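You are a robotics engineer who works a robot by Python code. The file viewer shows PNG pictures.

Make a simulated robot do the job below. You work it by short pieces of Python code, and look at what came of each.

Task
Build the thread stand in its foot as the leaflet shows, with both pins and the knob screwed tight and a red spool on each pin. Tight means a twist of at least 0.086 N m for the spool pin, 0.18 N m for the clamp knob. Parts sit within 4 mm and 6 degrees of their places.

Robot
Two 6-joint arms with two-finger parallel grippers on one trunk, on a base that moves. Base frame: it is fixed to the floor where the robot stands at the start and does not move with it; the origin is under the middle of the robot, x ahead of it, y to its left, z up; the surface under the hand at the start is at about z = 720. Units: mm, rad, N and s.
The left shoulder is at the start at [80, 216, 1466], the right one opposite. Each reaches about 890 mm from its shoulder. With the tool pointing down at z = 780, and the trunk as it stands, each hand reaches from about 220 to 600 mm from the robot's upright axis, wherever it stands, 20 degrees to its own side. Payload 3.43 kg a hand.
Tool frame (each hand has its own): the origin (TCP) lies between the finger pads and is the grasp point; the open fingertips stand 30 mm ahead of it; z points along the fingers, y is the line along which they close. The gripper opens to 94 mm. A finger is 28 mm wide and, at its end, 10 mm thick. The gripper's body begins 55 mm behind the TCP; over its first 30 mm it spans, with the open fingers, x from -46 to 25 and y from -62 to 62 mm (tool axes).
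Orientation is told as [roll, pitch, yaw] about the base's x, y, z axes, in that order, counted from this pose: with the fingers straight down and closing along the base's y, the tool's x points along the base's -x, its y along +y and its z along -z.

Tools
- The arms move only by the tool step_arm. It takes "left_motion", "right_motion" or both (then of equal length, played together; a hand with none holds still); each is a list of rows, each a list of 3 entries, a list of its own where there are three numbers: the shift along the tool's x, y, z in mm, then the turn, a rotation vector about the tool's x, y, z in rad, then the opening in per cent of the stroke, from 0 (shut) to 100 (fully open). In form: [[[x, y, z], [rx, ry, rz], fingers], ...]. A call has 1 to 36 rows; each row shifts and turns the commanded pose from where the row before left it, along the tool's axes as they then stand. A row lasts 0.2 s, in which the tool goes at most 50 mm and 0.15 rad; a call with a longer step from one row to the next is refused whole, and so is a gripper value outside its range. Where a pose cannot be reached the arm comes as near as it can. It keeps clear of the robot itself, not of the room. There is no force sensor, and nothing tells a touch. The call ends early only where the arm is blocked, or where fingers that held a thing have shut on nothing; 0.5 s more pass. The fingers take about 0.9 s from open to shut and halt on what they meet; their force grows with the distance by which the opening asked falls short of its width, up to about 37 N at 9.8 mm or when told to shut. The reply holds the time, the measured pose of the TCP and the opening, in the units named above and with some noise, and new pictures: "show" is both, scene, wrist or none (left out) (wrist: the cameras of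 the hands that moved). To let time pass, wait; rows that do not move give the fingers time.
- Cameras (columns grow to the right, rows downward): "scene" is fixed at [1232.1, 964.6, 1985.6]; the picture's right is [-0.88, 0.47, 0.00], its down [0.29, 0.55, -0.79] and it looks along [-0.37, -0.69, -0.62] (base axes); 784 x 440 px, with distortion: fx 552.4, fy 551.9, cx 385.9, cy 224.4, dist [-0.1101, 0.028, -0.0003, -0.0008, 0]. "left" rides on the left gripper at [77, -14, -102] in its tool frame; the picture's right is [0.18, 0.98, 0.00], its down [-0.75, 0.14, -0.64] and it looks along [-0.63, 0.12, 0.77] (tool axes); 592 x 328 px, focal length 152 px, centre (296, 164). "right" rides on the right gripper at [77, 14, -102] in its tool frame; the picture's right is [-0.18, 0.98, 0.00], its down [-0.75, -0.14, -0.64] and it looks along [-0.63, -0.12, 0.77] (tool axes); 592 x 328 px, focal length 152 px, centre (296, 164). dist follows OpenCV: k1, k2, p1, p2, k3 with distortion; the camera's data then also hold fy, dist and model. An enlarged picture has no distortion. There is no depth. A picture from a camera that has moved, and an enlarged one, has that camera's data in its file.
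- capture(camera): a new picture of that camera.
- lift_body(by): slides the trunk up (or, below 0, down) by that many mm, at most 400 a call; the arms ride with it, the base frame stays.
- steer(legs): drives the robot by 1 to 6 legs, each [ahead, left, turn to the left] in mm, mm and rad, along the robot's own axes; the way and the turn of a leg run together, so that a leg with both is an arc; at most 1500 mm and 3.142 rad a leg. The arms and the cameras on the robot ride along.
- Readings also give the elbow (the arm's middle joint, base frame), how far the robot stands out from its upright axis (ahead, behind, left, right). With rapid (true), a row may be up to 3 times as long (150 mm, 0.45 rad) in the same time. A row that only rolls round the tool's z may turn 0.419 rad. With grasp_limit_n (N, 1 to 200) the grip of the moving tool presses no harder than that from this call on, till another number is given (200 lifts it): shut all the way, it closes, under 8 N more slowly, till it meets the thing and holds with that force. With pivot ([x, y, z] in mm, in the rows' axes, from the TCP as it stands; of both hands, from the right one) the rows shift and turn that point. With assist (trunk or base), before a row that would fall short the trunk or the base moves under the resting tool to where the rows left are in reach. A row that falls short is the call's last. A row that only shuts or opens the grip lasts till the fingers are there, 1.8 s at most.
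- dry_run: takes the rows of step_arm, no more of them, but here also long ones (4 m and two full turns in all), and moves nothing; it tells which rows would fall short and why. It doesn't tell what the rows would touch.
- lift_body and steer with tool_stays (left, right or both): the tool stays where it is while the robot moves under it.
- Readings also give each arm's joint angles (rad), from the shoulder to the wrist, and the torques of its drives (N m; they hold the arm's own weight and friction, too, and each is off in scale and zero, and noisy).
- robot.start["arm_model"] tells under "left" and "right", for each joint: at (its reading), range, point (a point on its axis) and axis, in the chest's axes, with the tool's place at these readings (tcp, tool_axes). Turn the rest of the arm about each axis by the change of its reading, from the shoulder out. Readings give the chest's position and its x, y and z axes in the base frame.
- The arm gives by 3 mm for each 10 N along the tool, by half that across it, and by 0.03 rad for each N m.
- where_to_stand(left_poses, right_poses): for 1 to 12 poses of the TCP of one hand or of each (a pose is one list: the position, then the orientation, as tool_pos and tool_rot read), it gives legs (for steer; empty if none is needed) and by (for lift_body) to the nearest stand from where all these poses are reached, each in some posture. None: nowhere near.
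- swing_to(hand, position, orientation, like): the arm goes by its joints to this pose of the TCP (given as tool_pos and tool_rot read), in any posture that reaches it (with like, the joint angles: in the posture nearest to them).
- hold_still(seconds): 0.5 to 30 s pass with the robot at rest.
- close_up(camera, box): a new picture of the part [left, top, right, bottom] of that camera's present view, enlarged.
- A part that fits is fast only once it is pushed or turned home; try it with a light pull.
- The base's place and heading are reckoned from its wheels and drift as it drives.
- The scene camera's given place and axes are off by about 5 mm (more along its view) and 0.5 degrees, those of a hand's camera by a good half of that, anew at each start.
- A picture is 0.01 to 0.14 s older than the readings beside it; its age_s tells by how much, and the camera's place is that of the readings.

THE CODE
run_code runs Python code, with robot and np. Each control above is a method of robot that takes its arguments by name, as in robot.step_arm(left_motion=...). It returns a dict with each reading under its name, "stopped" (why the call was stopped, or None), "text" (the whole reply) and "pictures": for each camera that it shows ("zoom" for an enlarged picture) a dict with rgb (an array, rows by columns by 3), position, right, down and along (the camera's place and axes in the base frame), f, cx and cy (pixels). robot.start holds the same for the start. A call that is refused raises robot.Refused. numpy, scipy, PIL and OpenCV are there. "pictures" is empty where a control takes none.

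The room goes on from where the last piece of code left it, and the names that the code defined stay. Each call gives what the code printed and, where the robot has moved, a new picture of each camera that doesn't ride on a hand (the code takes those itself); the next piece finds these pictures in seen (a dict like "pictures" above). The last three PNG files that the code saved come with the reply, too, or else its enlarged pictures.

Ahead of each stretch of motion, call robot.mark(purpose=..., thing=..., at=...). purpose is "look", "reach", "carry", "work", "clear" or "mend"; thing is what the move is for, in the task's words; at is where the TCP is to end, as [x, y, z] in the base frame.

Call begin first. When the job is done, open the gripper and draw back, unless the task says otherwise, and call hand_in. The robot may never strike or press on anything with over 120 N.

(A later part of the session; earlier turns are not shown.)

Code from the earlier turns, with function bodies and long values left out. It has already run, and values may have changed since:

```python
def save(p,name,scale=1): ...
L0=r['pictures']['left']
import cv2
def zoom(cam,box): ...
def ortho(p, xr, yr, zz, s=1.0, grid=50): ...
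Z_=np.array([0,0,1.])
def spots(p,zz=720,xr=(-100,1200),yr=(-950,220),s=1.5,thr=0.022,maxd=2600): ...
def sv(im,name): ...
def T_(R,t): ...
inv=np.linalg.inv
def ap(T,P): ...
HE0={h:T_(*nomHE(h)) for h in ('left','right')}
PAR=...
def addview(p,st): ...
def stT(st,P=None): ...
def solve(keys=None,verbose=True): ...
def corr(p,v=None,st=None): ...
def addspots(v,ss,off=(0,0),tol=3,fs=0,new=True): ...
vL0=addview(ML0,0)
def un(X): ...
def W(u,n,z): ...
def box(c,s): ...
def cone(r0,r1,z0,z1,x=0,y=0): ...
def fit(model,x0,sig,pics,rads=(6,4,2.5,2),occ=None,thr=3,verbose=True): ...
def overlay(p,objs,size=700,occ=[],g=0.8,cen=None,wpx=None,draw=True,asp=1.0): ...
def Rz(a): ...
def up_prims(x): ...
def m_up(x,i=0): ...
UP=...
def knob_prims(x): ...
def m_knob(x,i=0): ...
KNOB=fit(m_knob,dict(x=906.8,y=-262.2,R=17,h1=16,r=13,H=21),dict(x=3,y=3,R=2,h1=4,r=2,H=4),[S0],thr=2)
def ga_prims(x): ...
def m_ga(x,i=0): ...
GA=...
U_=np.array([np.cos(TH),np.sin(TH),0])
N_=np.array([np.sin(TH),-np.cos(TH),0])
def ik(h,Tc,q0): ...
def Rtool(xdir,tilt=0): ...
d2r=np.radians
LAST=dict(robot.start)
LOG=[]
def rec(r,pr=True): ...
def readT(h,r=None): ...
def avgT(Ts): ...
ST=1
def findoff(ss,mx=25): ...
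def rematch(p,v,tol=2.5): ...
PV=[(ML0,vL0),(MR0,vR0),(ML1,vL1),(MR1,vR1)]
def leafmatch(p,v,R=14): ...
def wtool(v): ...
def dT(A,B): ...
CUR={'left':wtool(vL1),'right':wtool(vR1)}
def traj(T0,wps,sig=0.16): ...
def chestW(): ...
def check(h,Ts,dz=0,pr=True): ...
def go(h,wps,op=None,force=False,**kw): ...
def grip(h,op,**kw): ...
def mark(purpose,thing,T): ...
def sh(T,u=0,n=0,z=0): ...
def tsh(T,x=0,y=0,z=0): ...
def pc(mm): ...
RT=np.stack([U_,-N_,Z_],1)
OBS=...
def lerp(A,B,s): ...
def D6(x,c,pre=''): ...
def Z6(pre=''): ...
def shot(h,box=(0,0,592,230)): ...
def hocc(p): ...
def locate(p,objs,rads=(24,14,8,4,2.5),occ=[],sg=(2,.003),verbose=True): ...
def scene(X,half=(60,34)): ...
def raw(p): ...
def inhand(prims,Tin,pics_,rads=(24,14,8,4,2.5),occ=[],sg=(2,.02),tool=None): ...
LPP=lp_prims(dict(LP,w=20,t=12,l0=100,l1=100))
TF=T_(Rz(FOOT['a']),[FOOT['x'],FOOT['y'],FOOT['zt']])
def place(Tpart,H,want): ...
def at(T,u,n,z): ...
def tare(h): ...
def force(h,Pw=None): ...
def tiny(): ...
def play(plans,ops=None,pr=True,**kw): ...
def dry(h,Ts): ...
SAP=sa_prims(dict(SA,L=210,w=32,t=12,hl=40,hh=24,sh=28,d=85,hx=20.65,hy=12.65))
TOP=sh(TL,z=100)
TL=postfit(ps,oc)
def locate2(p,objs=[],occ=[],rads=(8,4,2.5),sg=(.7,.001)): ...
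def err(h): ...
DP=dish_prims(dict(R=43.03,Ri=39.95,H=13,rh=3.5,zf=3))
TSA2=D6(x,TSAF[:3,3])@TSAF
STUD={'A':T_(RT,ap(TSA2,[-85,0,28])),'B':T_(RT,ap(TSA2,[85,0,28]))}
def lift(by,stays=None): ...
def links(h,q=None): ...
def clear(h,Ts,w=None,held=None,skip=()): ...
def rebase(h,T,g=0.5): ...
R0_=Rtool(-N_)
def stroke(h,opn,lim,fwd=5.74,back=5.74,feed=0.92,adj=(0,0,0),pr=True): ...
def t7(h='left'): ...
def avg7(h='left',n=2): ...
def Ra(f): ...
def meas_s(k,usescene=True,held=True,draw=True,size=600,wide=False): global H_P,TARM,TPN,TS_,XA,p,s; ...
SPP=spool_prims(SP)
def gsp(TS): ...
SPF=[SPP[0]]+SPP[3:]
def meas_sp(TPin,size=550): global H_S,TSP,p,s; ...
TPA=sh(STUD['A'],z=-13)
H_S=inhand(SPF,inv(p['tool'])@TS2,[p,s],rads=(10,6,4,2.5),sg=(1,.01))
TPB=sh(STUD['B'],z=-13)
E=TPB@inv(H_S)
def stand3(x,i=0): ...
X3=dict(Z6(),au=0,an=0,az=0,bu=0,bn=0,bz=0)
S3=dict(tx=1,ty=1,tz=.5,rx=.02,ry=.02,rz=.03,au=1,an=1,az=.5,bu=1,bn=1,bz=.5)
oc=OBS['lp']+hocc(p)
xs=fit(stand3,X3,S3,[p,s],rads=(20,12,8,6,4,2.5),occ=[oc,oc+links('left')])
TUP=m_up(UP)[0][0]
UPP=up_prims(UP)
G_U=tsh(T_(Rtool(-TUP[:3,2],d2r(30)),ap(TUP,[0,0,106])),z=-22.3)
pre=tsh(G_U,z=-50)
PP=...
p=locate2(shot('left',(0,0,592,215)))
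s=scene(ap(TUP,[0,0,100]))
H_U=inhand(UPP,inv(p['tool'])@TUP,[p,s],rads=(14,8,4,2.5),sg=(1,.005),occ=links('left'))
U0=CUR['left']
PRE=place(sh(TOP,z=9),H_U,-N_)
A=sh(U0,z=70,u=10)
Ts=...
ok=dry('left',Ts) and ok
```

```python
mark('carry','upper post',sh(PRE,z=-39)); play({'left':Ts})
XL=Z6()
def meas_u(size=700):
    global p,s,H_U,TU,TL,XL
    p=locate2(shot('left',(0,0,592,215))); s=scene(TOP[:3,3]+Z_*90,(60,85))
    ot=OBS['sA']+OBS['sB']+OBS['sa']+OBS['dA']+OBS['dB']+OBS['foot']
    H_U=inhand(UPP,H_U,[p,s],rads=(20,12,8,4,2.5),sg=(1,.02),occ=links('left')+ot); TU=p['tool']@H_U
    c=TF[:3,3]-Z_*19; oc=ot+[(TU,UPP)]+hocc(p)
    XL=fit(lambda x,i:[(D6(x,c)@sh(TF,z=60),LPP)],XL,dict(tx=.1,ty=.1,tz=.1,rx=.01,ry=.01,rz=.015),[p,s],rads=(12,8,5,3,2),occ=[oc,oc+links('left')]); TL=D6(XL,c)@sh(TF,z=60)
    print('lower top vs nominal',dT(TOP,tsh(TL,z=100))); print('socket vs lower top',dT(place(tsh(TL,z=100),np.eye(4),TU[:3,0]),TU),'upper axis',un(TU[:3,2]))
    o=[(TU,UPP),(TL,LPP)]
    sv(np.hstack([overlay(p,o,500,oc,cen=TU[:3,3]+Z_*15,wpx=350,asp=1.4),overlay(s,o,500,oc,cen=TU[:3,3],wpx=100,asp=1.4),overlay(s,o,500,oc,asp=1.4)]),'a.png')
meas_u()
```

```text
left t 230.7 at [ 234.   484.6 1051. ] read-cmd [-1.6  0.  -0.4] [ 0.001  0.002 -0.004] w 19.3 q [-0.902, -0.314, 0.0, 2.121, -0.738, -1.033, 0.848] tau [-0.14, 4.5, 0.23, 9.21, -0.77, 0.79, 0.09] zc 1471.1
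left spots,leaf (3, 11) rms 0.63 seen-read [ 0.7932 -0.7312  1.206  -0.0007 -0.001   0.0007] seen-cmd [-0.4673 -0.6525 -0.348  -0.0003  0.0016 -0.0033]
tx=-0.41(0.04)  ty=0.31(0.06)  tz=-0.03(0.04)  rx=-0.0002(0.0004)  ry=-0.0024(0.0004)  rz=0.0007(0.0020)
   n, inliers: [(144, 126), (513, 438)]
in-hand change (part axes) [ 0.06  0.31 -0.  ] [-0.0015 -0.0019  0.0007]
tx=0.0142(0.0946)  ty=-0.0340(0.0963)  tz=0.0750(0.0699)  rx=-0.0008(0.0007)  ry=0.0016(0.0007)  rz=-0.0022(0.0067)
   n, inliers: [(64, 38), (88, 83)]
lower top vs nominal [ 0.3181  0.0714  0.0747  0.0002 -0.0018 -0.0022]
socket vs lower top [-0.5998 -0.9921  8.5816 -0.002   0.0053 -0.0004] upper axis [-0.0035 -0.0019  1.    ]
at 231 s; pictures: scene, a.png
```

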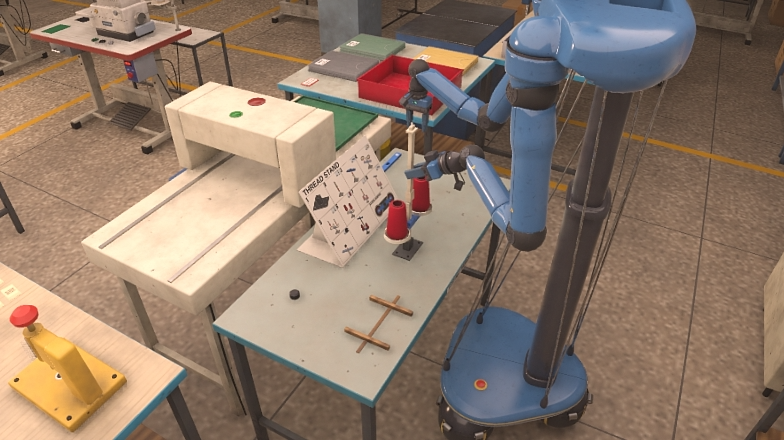

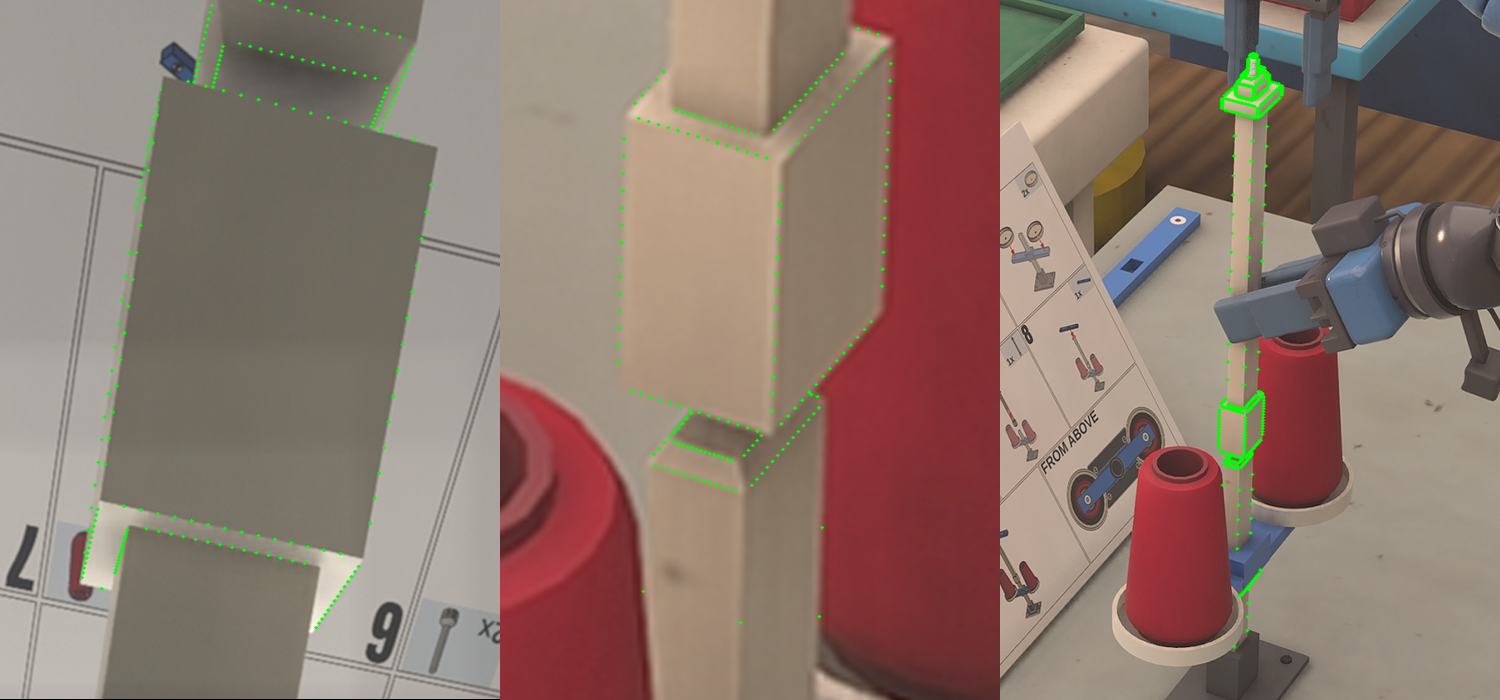

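```python
CUR['left']=p['tool']; tare('left')
E=place(T_(TOP[:3,:3],tsh(TL,z=100)[:3,3]),H_U,-N_)
go('left',[(sh(E,z=3),20),(sh(E,z=-7),20)]); F=force('left')
if err('left')[2]<2.5:
    mark('work','upper post',sh(E,z=-30)); go('left',[(sh(E,z=-26),40),(sh(E,z=-36),20)]); force('left')
meas_u()
```

```text
left t 232.1 at [ 234.5  485.1 1035.1] read-cmd [-1.6  2.  -0.2] [-0.002  0.004  0.004] w 19.3 q [-0.902, -0.312, 0.0, 2.07, -0.764, -1.004, 0.895] tau [-0.03, 4.99, 0.22, 9.46, -0.8, 0.87, 0.0] zc 1471.1
force by hand (u,n,z) [-0.1  0.7  0.1]
left t 233.8 at [ 234.5  485.1 1006.1] read-cmd [-2.6 -0.4  6.9] [-0.01   0.001  0.003] w 19.3 q [-0.904, -0.316, 0.0, 1.995, -0.808, -0.942, 0.967] tau [-0.34, 0.05, 0.75, 3.76, 0.76, -0.59, 0.05] zc 1471.5
force by hand (u,n,z) [  0.3  -1.2 -10.9]
left spots,leaf (3, 8) rms 0.47 seen-read [ 1.1846 -0.6279 -0.2854 -0.0001  0.0005  0.0002] seen-cmd [-1.4028 -1.0747  5.9399 -0.0098  0.0015  0.004 ]
tx=0.12(0.04)  ty=-0.15(0.06)  tz=-0.10(0.04)  rx=0.0001(0.0003)  ry=-0.0003(0.0004)  rz=-0.0002(0.0019)
   n, inliers: [(150, 142), (494, 427)]
in-hand change (part axes) [ 0.05 -0.2  -0.09] [-0.0001 -0.0003 -0.0002]
tx=0.0098(0.0971)  ty=-0.0416(0.0981)  tz=0.0932(0.0976)  rx=0.0017(0.0015)  ry=-0.0018(0.0013)  rz=-0.0023(0.0084)
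   n, inliers: [(3, 3), (29, 27)]
lower top vs nominal [-0.458   0.116   0.0926  0.0004  0.0025 -0.0023]
socket vs lower top [ -0.3157   0.2277 -29.9749  -0.0103  -0.0007   0.0061] upper axis [-0.0018 -0.0099  0.9999]
at 234 s; pictures: scene, a.png
```

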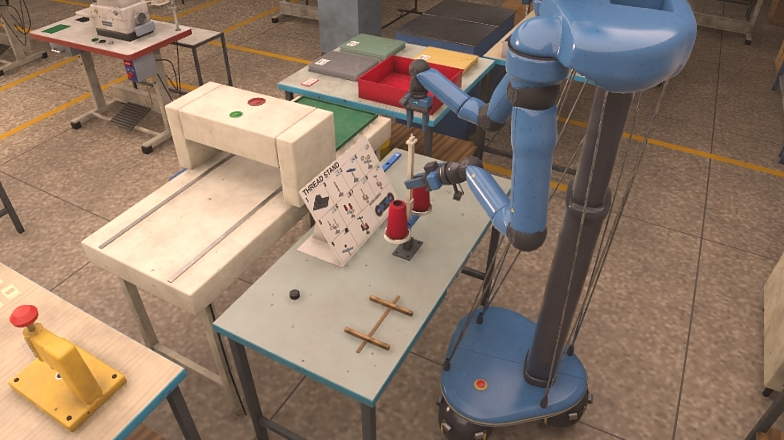

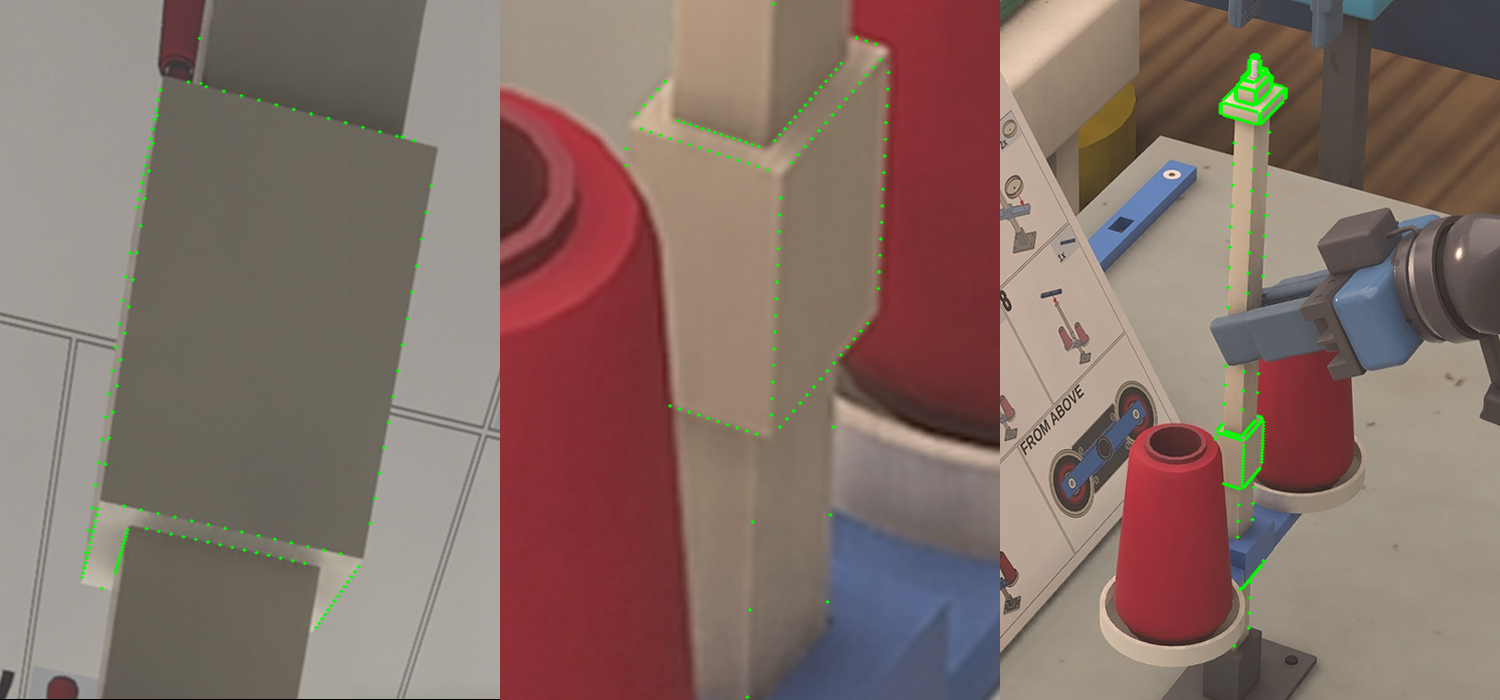

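```python
q=zoom('scene',[392,150,784,440]); q['cam']='scene'; q=corr(q)
ims=[]
for pic in(q,corr(dict(L0,cam='left'),vL0)):
    im=ortho(pic,(-1300,900),(-700,1500),0,0.33,500)
    for nn,col in((85,(255,255,0)),(-170,(255,0,0))):
        c_=W(170+(nn-85)*.16,nn,0); cv2.circle(im,(int((1500-c_[1])*.33),int((900-c_[0])*.33)),int(400*.33),col,1)
    ims.append(im)
sv(np.hstack(ims),'a.png')
TUF=sh(TOP,z=-30); OBS['up']=[(TUF,UPP)]
U0=sh(CUR['left'],z=5.5)
TK=T_(RT,m_knob(KNOB)[0][0][:3,3]); KP=knob_prims(KNOB); print(KNOB)
G_K=T_(Rz(1.2)@R0_,TK[:3,3]+Z_*33.5); HK=sh(G_K,z=45+332)
A=tsh(U0,z=-48)
Tl=[U0,U0]+traj(U0,[(A,110),(at(lerp(A,HK,.08),330,450,1050),200),(at(lerp(A,HK,.55),520,620,1070),220),(HK,220)])
check('left',Tl); clear('left',Tl,44); dry('left',Tl); check('left',[G_K],-332)
TGA=m_ga(GA)[0][0]; GAP=ga_prims(dict(GA,L=210,w=24,t=12,hx=20.65,hy=12.65,d=85,re=7))
G_G=T_(Rtool(U_),ap(TGA,[0,0,33])); HG=sh(G_G,z=45+332)
CUR['right']=stT(ST)@avgT([readT('right',l) for l in LOG[-6:]])
Tr=traj(CUR['right'],[(HG,200)]); check('right',Tr); clear('right',Tr,52); dry('right',Tr); check('right',[G_G],-332)
print(un(chestW()[:3,3]),un(ap(chestW(),[80,216,0])),un(ap(chestW(),[80,-216,0])))
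```

```text
{'x': np.float64(907.8112224838007), 'y': np.float64(-263.1918053878528), 'R': np.float64(16.189119781399874), 'h1': np.float64(15.735118919630727), 'r': np.float64(12.03056274756981), 'H': np.float64(19.9706514206326)}
left 20 rows: err 0.0 margin 0.16 maxstep 0.23 minelbow 0.87 elbowz 1108 min|q6| 0.93 end [ 0.19  0.95  0.    0.87 -0.   -1.82  0.84]
left hand {'sA': (33, 0), 'sB': (32, 0), 'up': (12, 0)}
  arm {}
every row is in reach
left 1 rows: err 0.0 margin 0.31 maxstep 1.25 minelbow 0.76 elbowz 954 min|q6| 1.70 end [ 0.19  0.93  0.    0.76 -0.   -1.7   0.84]
right 9 rows: err 0.0 margin 0.05 maxstep 0.20 minelbow 0.66 elbowz 1142 min|q6| 1.71 end [ 0.45  1.05  0.    0.66 -0.   -1.71  1.29]
right hand {}
  arm {}
every row is in reach
right 1 rows: err 0.0 margin 0.44 maxstep 1.15 minelbow 0.48 elbowz 999 min|q6| 1.55 end [ 0.45  1.07  0.    0.48 -0.   -1.55  1.29]
[ 167.4119   83.0007 1471.5308] [ 393.883   124.9728 1471.6323] [ -31.7621  198.6749 1471.6118]
at 234 s; pictures: scene, a.png
```

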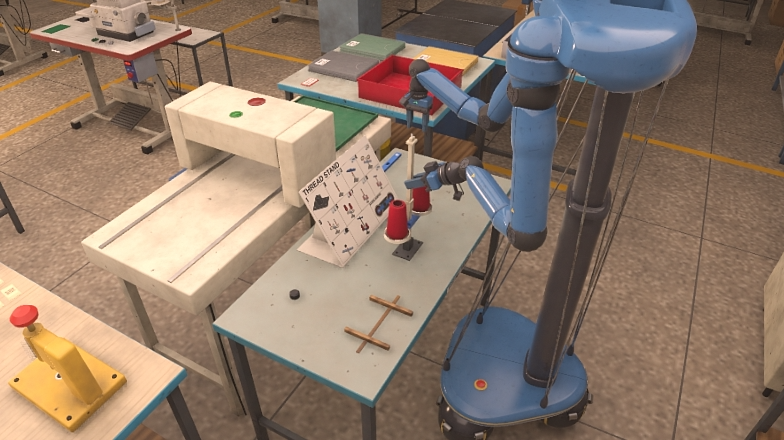

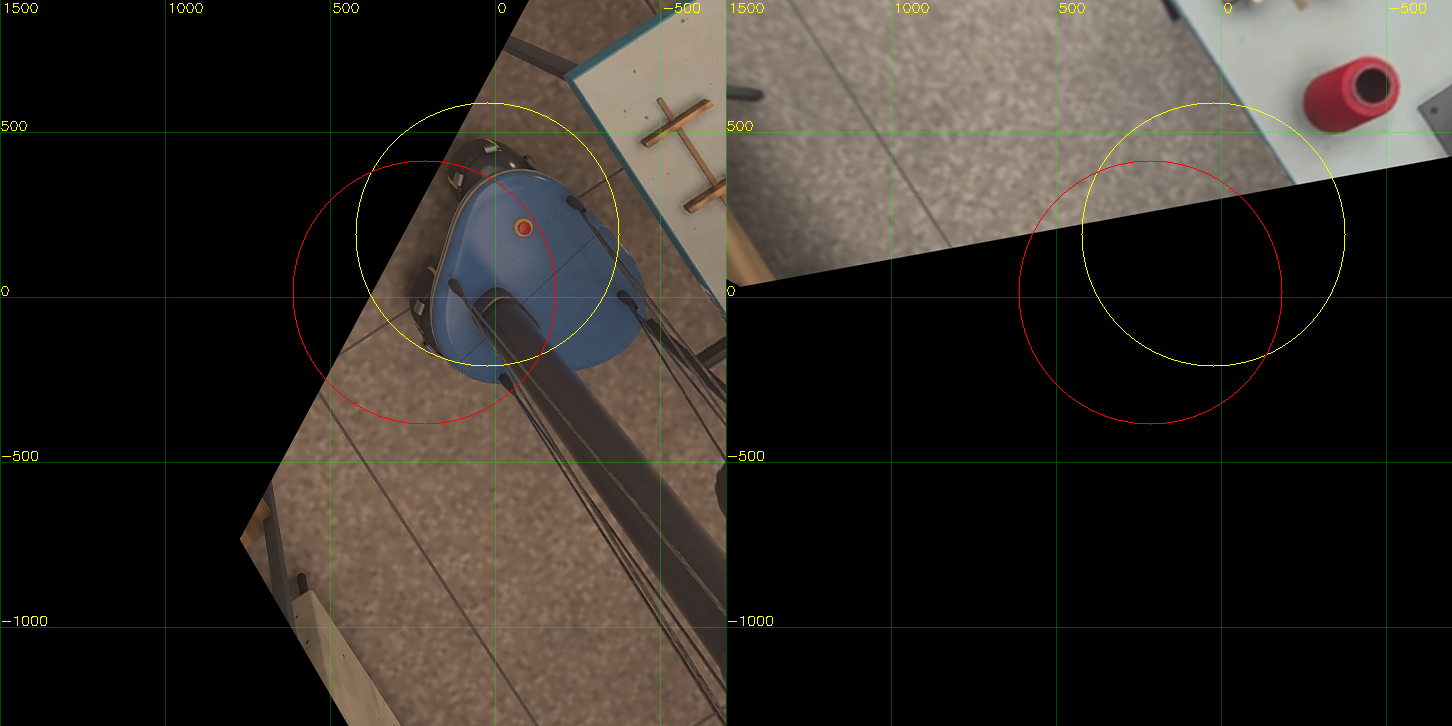

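```python
mark('clear','upper post',A); play({'left':Tl[:2]},{'left':[0,pc(44)]})
mark('reach','clamp knob',G_K); play({'left':Tl[2:]},{'left':[pc(44)]*6+[pc(56)]})
mark('reach','guide arm',G_G); play({'right':Tr},{'right':pc(50)})
p=locate2(shot('right',(0,0,592,230))); PR3=p
hb=[(G_G,[box([0,0,-90],[50,124,70]),box([0,0,-200],[90,90,90])])]
sv(overlay(p,hb+OBS['ga'],1300,asp=.45,cen=G_G[:3,3],wpx=2600),'a.png')
s=scene(G_G[:3,3]+Z_*130,(60,70)); sv(overlay(s,hb+OBS['up'],700,cen=G_G[:3,3]+Z_*100,wpx=700),'b.png')
```

```text
left t 234.7 at [ 234.5  485.1 1011.6] read-cmd [-2.3  1.1  1.1] [-0.001 -0.002  0.001] w 44.0 q [-0.902, -0.316, 0.0, 2.002, -0.796, -0.948, 0.958] tau [0.21, 3.89, 0.73, 8.88, -0.52, 0.63, 0.01] zc 1470.9
left t 238.9 at [ 614.8  718.  1129.2] read-cmd [-1.7 -1.9  1. ] [-0.002 -0.001  0.005] w 56.1 q [0.187, 0.932, 0.0, 0.911, 0.002, -1.841, 0.846] tau [0.33, 23.02, 0.29, 7.88, 0.05, 0.02, 0.04] zc 1470.9
right t 241.1 at [-211.5  826.  1128.7] read-cmd [-0.  -0.9 -0.3] [-0.     0.002 -0.   ] w 51.8 q [0.452, 1.042, 0.0, 0.688, 0.0, -1.731, 1.29] tau [0.03, 23.68, 0.05, 7.59, -0.03, -0.03, 0.02] zc 1470.9
right spots,leaf (6, 0) rms 0.65 seen-read [-0.859   1.0897  0.7784 -0.0001 -0.0006 -0.0009] seen-cmd [-0.6146  0.9312  0.7894  0.0008  0.0016 -0.0009]
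at 241 s; pictures: scene, a.png, b.png
```

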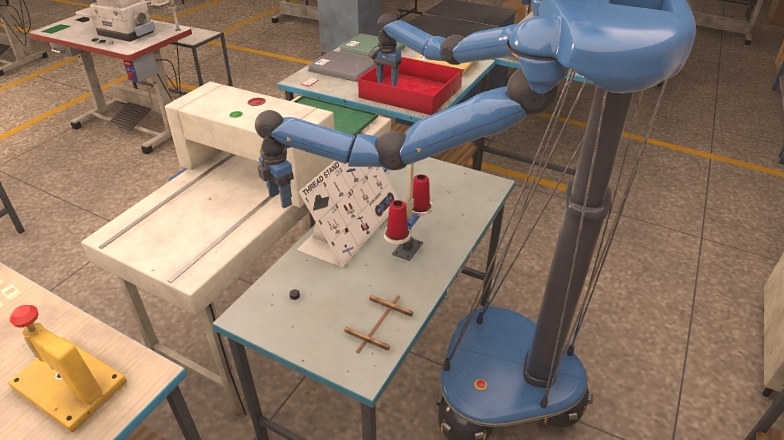

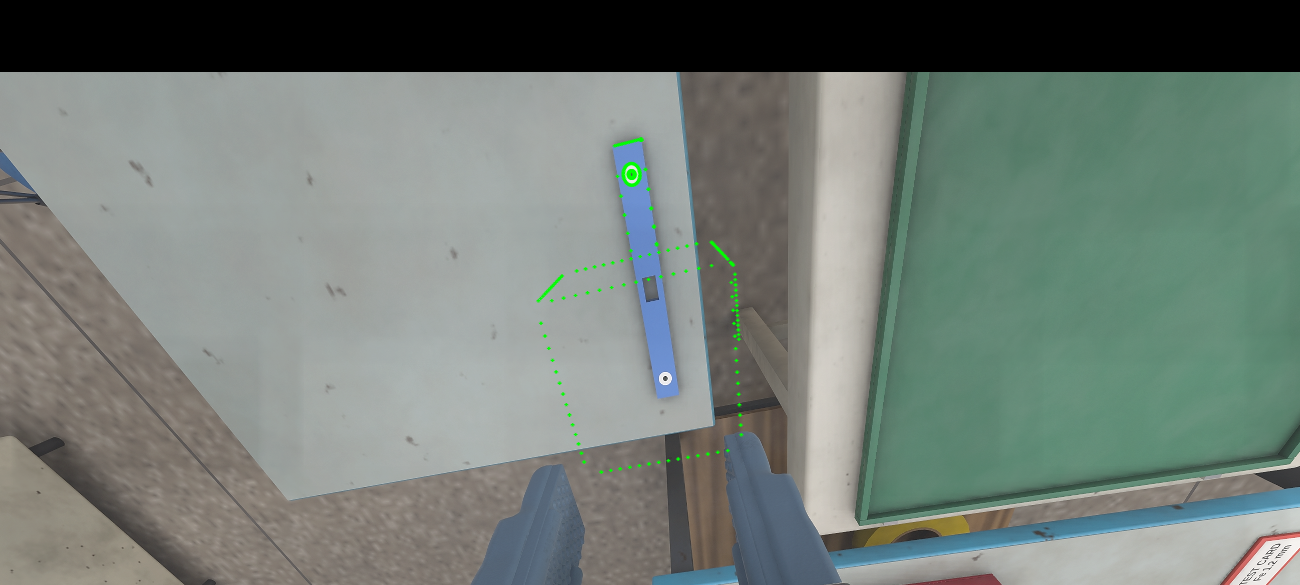

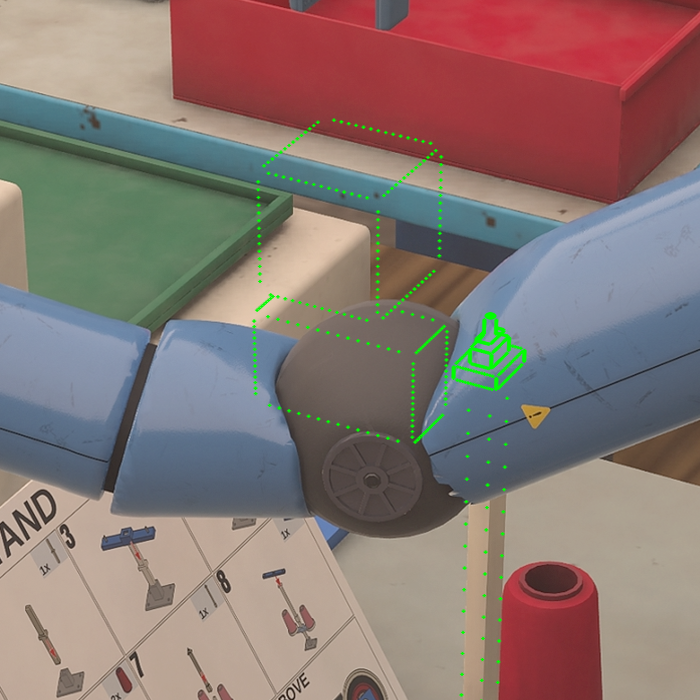

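```python
rebase('right',PR3['tool'])
lift(-332)
pr=shot('right',(0,0,592,215)); pr=locate(pr,[(TGA,GAP)],sg=(1,.001))
pl=locate2(shot('left',(0,0,592,215)))
xk=fit(lambda x,i:[(D6(x,TK[:3,3])@TK,KP)],Z6(),dict(tx=2,ty=2),[pl],rads=(14,8,4,2.5),occ=[hocc(pl)],thr=2)
sv(np.hstack([overlay(pr,[(TGA,GAP)],500,hocc(pr)),overlay(pl,[(TK,KP)],500,hocc(pl))]),'a.png')
s=scene(TOP[:3,3]+Z_*60,(60,95)); save(s,'b.png',0.8); SFULL=s
```

```text
trunk -332.0
left t 245.5 at [614.8 718.  797.2] read-cmd [-0.6 -0.  -0.1] [-0.002 -0.001  0.003] w 56.1 q [0.187, 0.932, 0.0, 0.913, 0.002, -1.841, 0.845] tau [0.5, 22.27, 0.52, 8.22, 0.04, 0.0, -0.01] zc 1139.4
right t 245.5 at [-212.1  827.   797.4] read-cmd [ 1.6 -0.1  0.5] [-0.    -0.001  0.   ] w 51.8 q [0.452, 1.044, 0.0, 0.684, 0.0, -1.73, 1.29] tau [0.01, 23.25, 0.21, 7.25, 0.02, 0.05, -0.03] zc 1139.4
tx=0.95(0.06)  ty=1.04(0.07)  tz=1.40(0.07)  rx=0.0003(0.0009)  ry=0.0002(0.0008)  rz=-0.0000(0.0003)
   n, inliers: [(297, 235)]
right seen-read [-1.3676  0.3493 -1.3953 -0.0003  0.      0.    ] seen-cmd [-0.0748  0.3627 -0.9072  0.0005  0.0003  0.0004]
left spots,leaf (10, 0) rms 0.64 seen-read [ 0.8853  0.0453  0.4931 -0.0005 -0.0001 -0.0003] seen-cmd [ 0.7531 -1.077   0.0567 -0.0025 -0.001   0.0037]
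tx=-0.16(0.03)  ty=0.03(0.03)
   n, inliers: [(153, 98)]
at 246 s; pictures: scene, a.png, b.png
```

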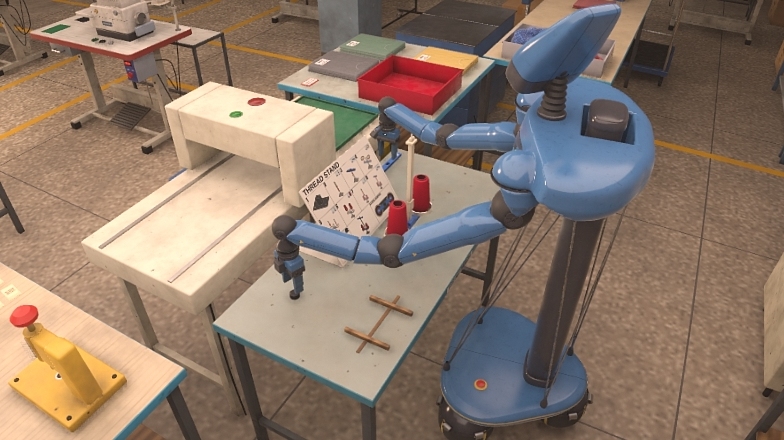

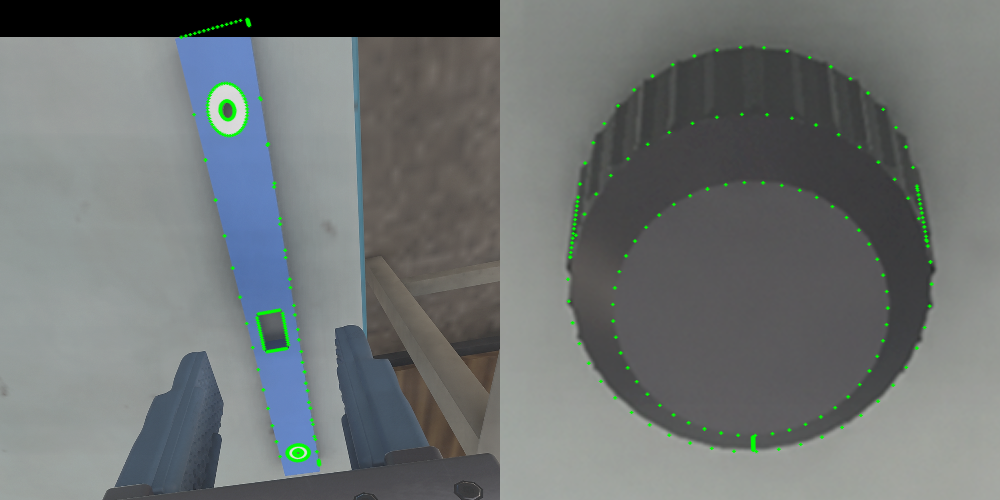

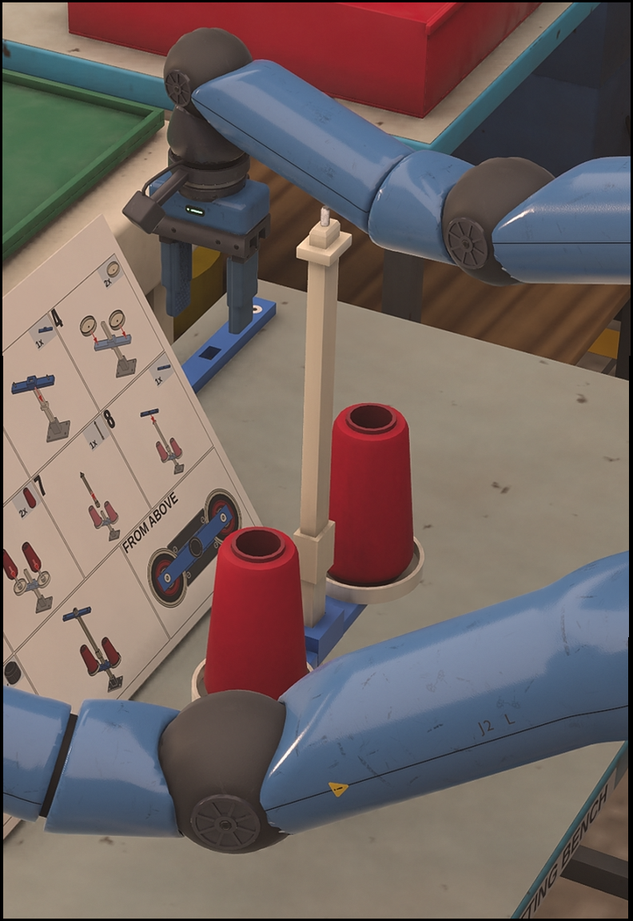

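```python
rebase('right',sh(pr['tool'],z=0.7)); rebase('left',pl['tool'])
mark('reach','guide arm',G_G); go('right',[(G_G,90)]); grip('right',0)
mark('reach','clamp knob',G_K); go('left',[(G_K,90)]); grip('left',0,grasp_limit_n=20)
pr=locate2(shot('right',(0,0,592,215)))
H_G=inhand(GAP,inv(pr['tool'])@TGA,[pr],rads=(14,8,4,2.5),sg=(1,.004)); print(H_G)
pl=locate2(shot('left',(0,0,592,215))); s=scene(TK[:3,3])
H_K=inhand(KP,inv(pl['tool'])@TK,[pl,s],rads=(10,6,4,2.5),sg=(1,.004)); print(H_K)
ot=OBS['sA']+OBS['sB']; c=TF[:3,3]
xu=fit(lambda x,i:[(D6(x,TOP[:3,3])@TUF,UPP)],Z6(),dict(tx=1,ty=1,tz=.1,rx=.01,ry=.01,rz=.02),[SFULL],occ=[ot]); TU=D6(xu,TOP[:3,3])@TUF; print(dT(tsh(TUF,z=272),tsh(TU,z=272)))
sv(np.hstack([overlay(pr,[(pr['tool']@H_G,GAP)],450,hocc(pr)),overlay(pl,[(pl['tool']@H_K,KP)],450,hocc(pl)),overlay(SFULL,[(TU,UPP)],450,cen=ap(TU,[0,0,268]),wpx=110)]),'a.png')
```

```text
right t 246.8 at [-211.5  826.   751.7] read-cmd [-0.7  0.1  0.2] [ 0.002  0.002 -0.   ] w 51.8 q [0.452, 1.045, 0.0, 0.538, 0.0, -1.585, 1.29] tau [0.37, 23.46, 0.04, 7.68, 0.04, -0.11, -0.04] zc 1139.3
right t 248.0 at [-211.5  826.   751.7] read-cmd [-0.6 -0.5  0.4] [-0.    -0.005 -0.   ] w 23.3 q [0.452, 1.031, 0.0, 0.565, -0.003, -1.595, 1.292] tau [0.13, 24.66, 0.13, 7.35, 0.0, 0.04, 0.01] zc 1139.3
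left t 249.4 at [614.8 718.  752.2] read-cmd [-1.3  0.2 -0.8] [-0.002 -0.001  0.003] w 56.1 q [0.187, 0.916, 0.0, 0.798, 0.002, -1.712, 0.846] tau [-0.11, 21.97, 0.44, 8.44, -0.02, -0.11, 0.05] zc 1139.3
left t 251.2 at [614.8 718.  752.2] read-cmd [-1.4  0.5 -0.4] [-0.     0.     0.003] w 30.8 q [0.185, 0.922, 0.0, 0.791, 0.0, -1.71, 0.846] tau [0.96, 22.19, 0.42, 7.79, 0.01, -0.11, -0.02] zc 1139.4
right spots,leaf (1, 0) rms 0.47 seen-read [-0.4382  0.4017 -0.4986 -0.0007  0.      0.0006] seen-cmd [-0.5917  0.0096 -0.5511 -0.0018 -0.0033 -0.0001]
tx=-0.58(0.07)  ty=-0.34(0.07)  tz=1.25(0.06)  rx=0.0010(0.0032)  ry=0.0027(0.0028)  rz=0.0007(0.0005)
   n, inliers: [(173, 116)]
in-hand change (part axes) [-0.73  0.11  1.25] [0.0023 0.0017 0.0007]
[[ 1.     -0.0007 -0.0016 -0.0338]
 [-0.0007 -1.      0.0041 -0.1726]
 [-0.0016 -0.0041 -1.     31.1961]
 [ 0.      0.      0.      1.    ]]
left spots,leaf (6, 0) rms 0.81 seen-read [ 1.5404  0.5491  0.4546 -0.0001  0.0003 -0.0002] seen-cmd [ 0.5856  0.6341 -0.542  -0.0004 -0.0009  0.0039]
tx=0.50(0.08)  ty=-0.26(0.07)  tz=0.05(0.12)  rx=-0.0008(0.0030)  ry=0.0011(0.0027)  rz=0.0000(0.0040)
   n, inliers: [(101, 77), (48, 44)]
in-hand change (part axes) [ 0.23 -0.49  0.05] [-0.      0.0013  0.    ]
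[[-0.9334  0.3587 -0.0005  0.3561]
 [ 0.3587  0.9334 -0.0002  0.0293]
 [ 0.0004 -0.0004 -1.     32.9069]
 [ 0.      0.      0.      1.    ]]
tx=-0.64(0.12)  ty=0.69(0.16)  tz=-0.0120(0.0990)  rx=-0.0048(0.0006)  ry=-0.0021(0.0005)  rz=0.0026(0.0039)
   n, inliers: [(509, 457)]
[ 0.0477 -2.1748 -0.0154 -0.0052 -0.0008  0.0026]
at 251 s; pictures: scene, a.png
```

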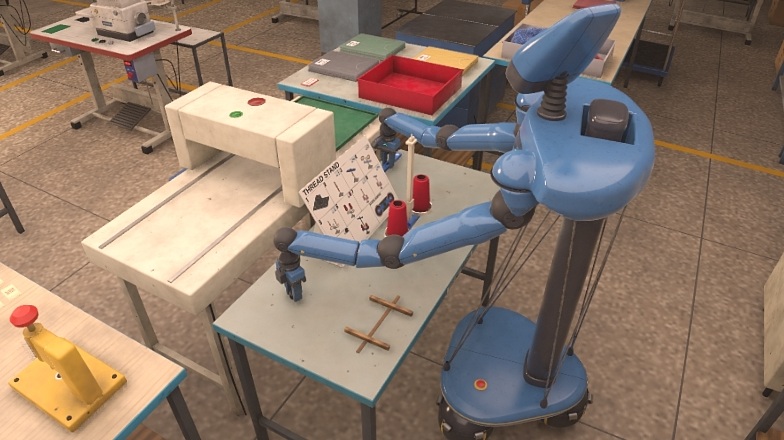

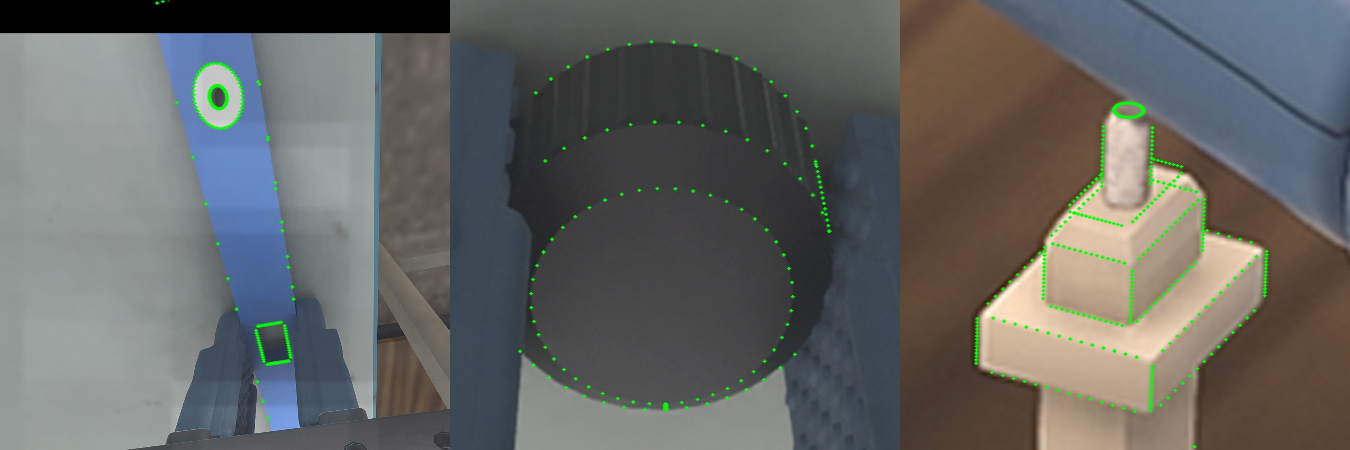

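```python
rebase('right',pr['tool']); rebase('left',pl['tool']); del OBS['ga'],OBS['knob']
print(LAST['trunk travel left (down, up)'])
loc=ap(inv(chestW()),TOP[:3,3]); ah=loc[0]-80-np.sqrt(646**2-216**2); print(loc,ah)
mark('carry','guide arm',tsh(TUF,z=260.5+32))
lift(365)
RD={h:inv(chestW())@CUR[h] for h in CUR}
r=rec(robot.steer(legs=[[float(ah),float(loc[1]),0]]),False); print(r['stopped'],r['robot x, y, heading'])
ST=2; PAR['st2']=PAR['st1'].copy()
for h in CUR: CUR[h]=stT(ST)@readT(h)
pl=shot('left'); pr=shot('right'); vv=[]
for p in(pl,pr):
    s_=raw(p); v=addview(s_,2); v['T']=s_['read']@HE0[s_['cam']]; PV.append((s_,v)); vv.append(v)
    q=corr(s_,v); ss=spots(q,PAR['zt'][0],thr=0.016); off,n,d=findoff(ss); print(len(ss),off,n,addspots(v,ss,off,3,q['fs'],new=False))
ks=['st2']+['v%d'%v['id'] for v in vv]
solve(ks,False); print([(rematch(*a),leafmatch(*a)) for a in PV[-2:]]); solve(ks,False); print([PAR[k] for k in ks],PAR['st1'])
CUR['left'],CUR['right']=wtool(vv[0]),wtool(vv[1])
print([un(CUR[h][:3,3]) for h in CUR],[np.linalg.norm((ap(chestW(),[80,y,0])-TOP[:3,3])[:2]) for y in(216,-216)])
save(pl,'a.png',.35); save(pr,'b.png',.35)
```

```text
[-471.0, 369.0]
[ 423.1305   -6.7843 -214.6621] -265.6879986855348
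trunk 365.0
left t 256.1 at [ 615.3  718.6 1116.6] read-cmd [-1.7 -0.6 -1.7] [0.    0.001 0.003] w 30.8 q [0.185, 0.918, 0.0, 0.794, 0.0, -1.712, 0.848] tau [-0.07, 22.47, 0.56, 8.08, -0.01, -0.11, 0.0] zc 1503.9
right t 256.1 at [-212.1  826.  1116.1] read-cmd [ 1.5 -0.3 -1.9] [-0.    -0.003 -0.   ] w 23.3 q [0.452, 1.035, 0.0, 0.559, -0.003, -1.59, 1.292] tau [0.32, 23.74, -0.19, 7.9, 0.0, -0.11, 0.02] zc 1503.9
None [3.8, 205.5, -0.831]
19 [-1.7859 -2.5154] 14 14
13 [ 0.0188 -1.8457] 4 4
[(13, 0), (4, 0)]
[array([ 4.5206,  6.6359,  0.1978, -0.0001,  0.    ,  0.0125]), array([-0.1031,  0.6886,  0.0024, -0.0004, -0.0002, -0.0004]), array([-0.1011,  0.4826,  0.1603, -0.0006,  0.0001, -0.0003])] [ 3.7708  4.3896  0.048   0.0001 -0.0001  0.0118]
[array([ 562.4259,  456.0073, 1118.8157]), array([-264.5398,  563.9708, 1117.7477])] [np.float64(647.4947587647144), np.float64(648.8846093189532)]
at 259 s; pictures: scene, a.png, b.png
```

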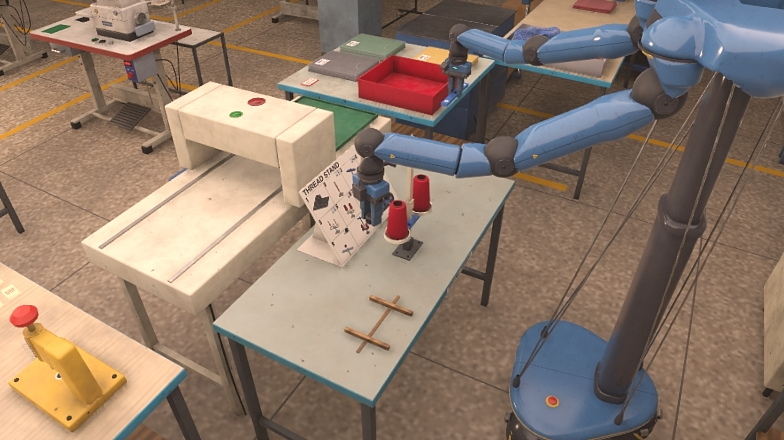

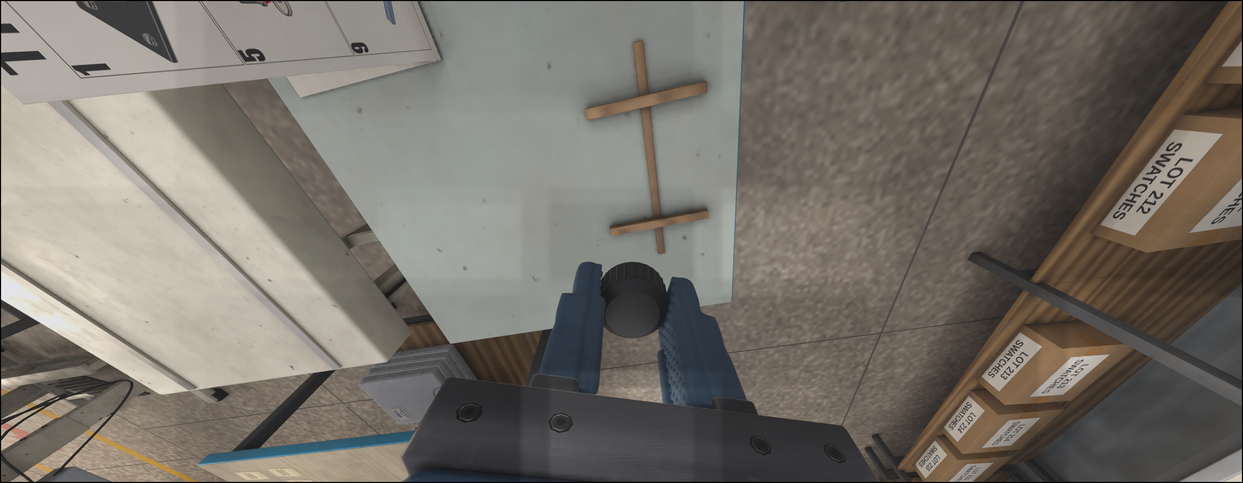

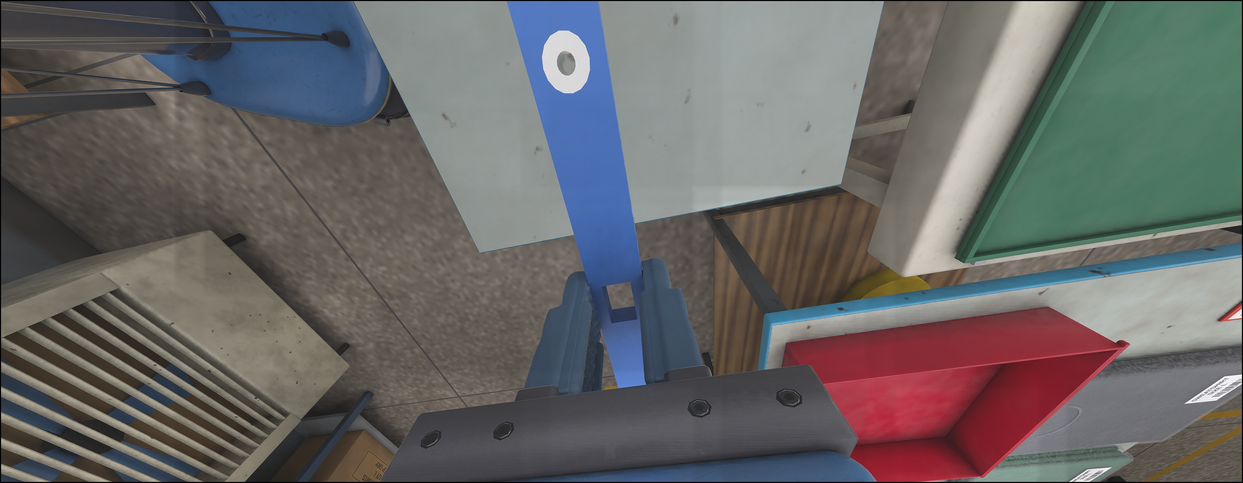

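```python
H_G[2,3]=31.8
TSTUD=tsh(TU,z=284.2); OBS['up']=[(TU,UPP)]
PRE=place(T_(RT,TSTUD[:3,3]+Z_*4),H_G,U_); U0=CUR['right']
Tr=traj(U0,[(at(PRE,20,562,1222),220),(at(PRE,130,540,1230),220),(sh(PRE,u=-6,n=2,z=13),180),(PRE,50)])
q=ik('left',inv(chestW())@T_(R0_,TSTUD[:3,3]+Z_*30),LAST['left_joint angles'])[0]; aK=2.88-q[6]; print(aK)
WL=T_(Rz(aK)@R0_,W(445,503,1226)); Tl=traj(CUR['left'],[(WL,200)])
ok=check('right',Tr) and check('left',Tl); clear('left',Tl,32)
old=CUR['left']; CUR['left']=WL; clear('right',Tr,24,(H_G,GAP)); CUR['left']=old
if ok and dry('right',Tr) and dry('left',Tl):
    mark('carry','guide arm',sh(PRE,z=-28)); play({'right':Tr,'left':Tl})
    pl=locate2(shot('left')); pr=locate2(shot('right',(0,0,592,215))); s=scene(TOP[:3,3]+Z_*150,(60,70))
    o=[(pr['tool']@H_G,GAP),(TU,UPP)]
    sv(np.hstack([overlay(q,o,520,hocc(pr),cen=TSTUD[:3,3]-Z_*10,wpx=w,asp=1.3) for q,w in((pr,330),(pl,600),(s,200))]),'a.png')
```

```text
2.7143354778048603
right 17 rows: err 0.0 margin 0.04 maxstep 0.13 minelbow 0.58 elbowz 1314 min|q6| 1.60 end [-0.34  1.05  0.    0.83 -0.   -1.88  2.09]
left 14 rows: err 0.0 margin 0.10 maxstep 0.15 minelbow 0.80 elbowz 1314 min|q6| 1.72 end [-0.01  1.06  0.    0.85  0.   -1.91  2.55]
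left hand {}
  arm {}
right hand {'up': (11, 16), 'other': (47, 16)}
  held {'up': (6, 16)}
  arm {}
every row is in reach
every row is in reach
right t 263.0 at [ 234.3  502.3 1214.7] read-cmd [ 1.7  4.2 -3.4] [ 0.004 -0.004  0.   ] w 23.3 q [-0.346, 1.052, 0.0, 0.826, -0.005, -1.878, 2.086] tau [0.0, 24.43, 0.2, 7.6, 0.04, 0.05, -0.04] zc 1504.5
left t 263.0 at [ 445.  503. 1226.] read-cmd [ 0.1  2.  -0.8] [ 0.007 -0.    -0.005] w 30.8 q [-0.014, 1.061, 0.0, 0.846, -0.002, -1.915, 2.55] tau [-0.08, 24.21, 0.48, 7.36, 0.02, 0.02, 0.0] zc 1504.5
left spots,leaf (18, 0) rms 0.56 seen-read [ 0.8064 -0.3839  0.0401 -0.      0.0005 -0.0002] seen-cmd [-0.0765  2.3766 -1.6382  0.0067 -0.0005 -0.0047]
right spots,leaf (6, 17) rms 0.37 seen-read [ 0.5253 -0.0786 -0.0227 -0.0011 -0.0002  0.0003] seen-cmd [ 2.1004  3.5058 -2.4406  0.0031 -0.0039  0.0003]
at 263 s; pictures: scene, a.png
```

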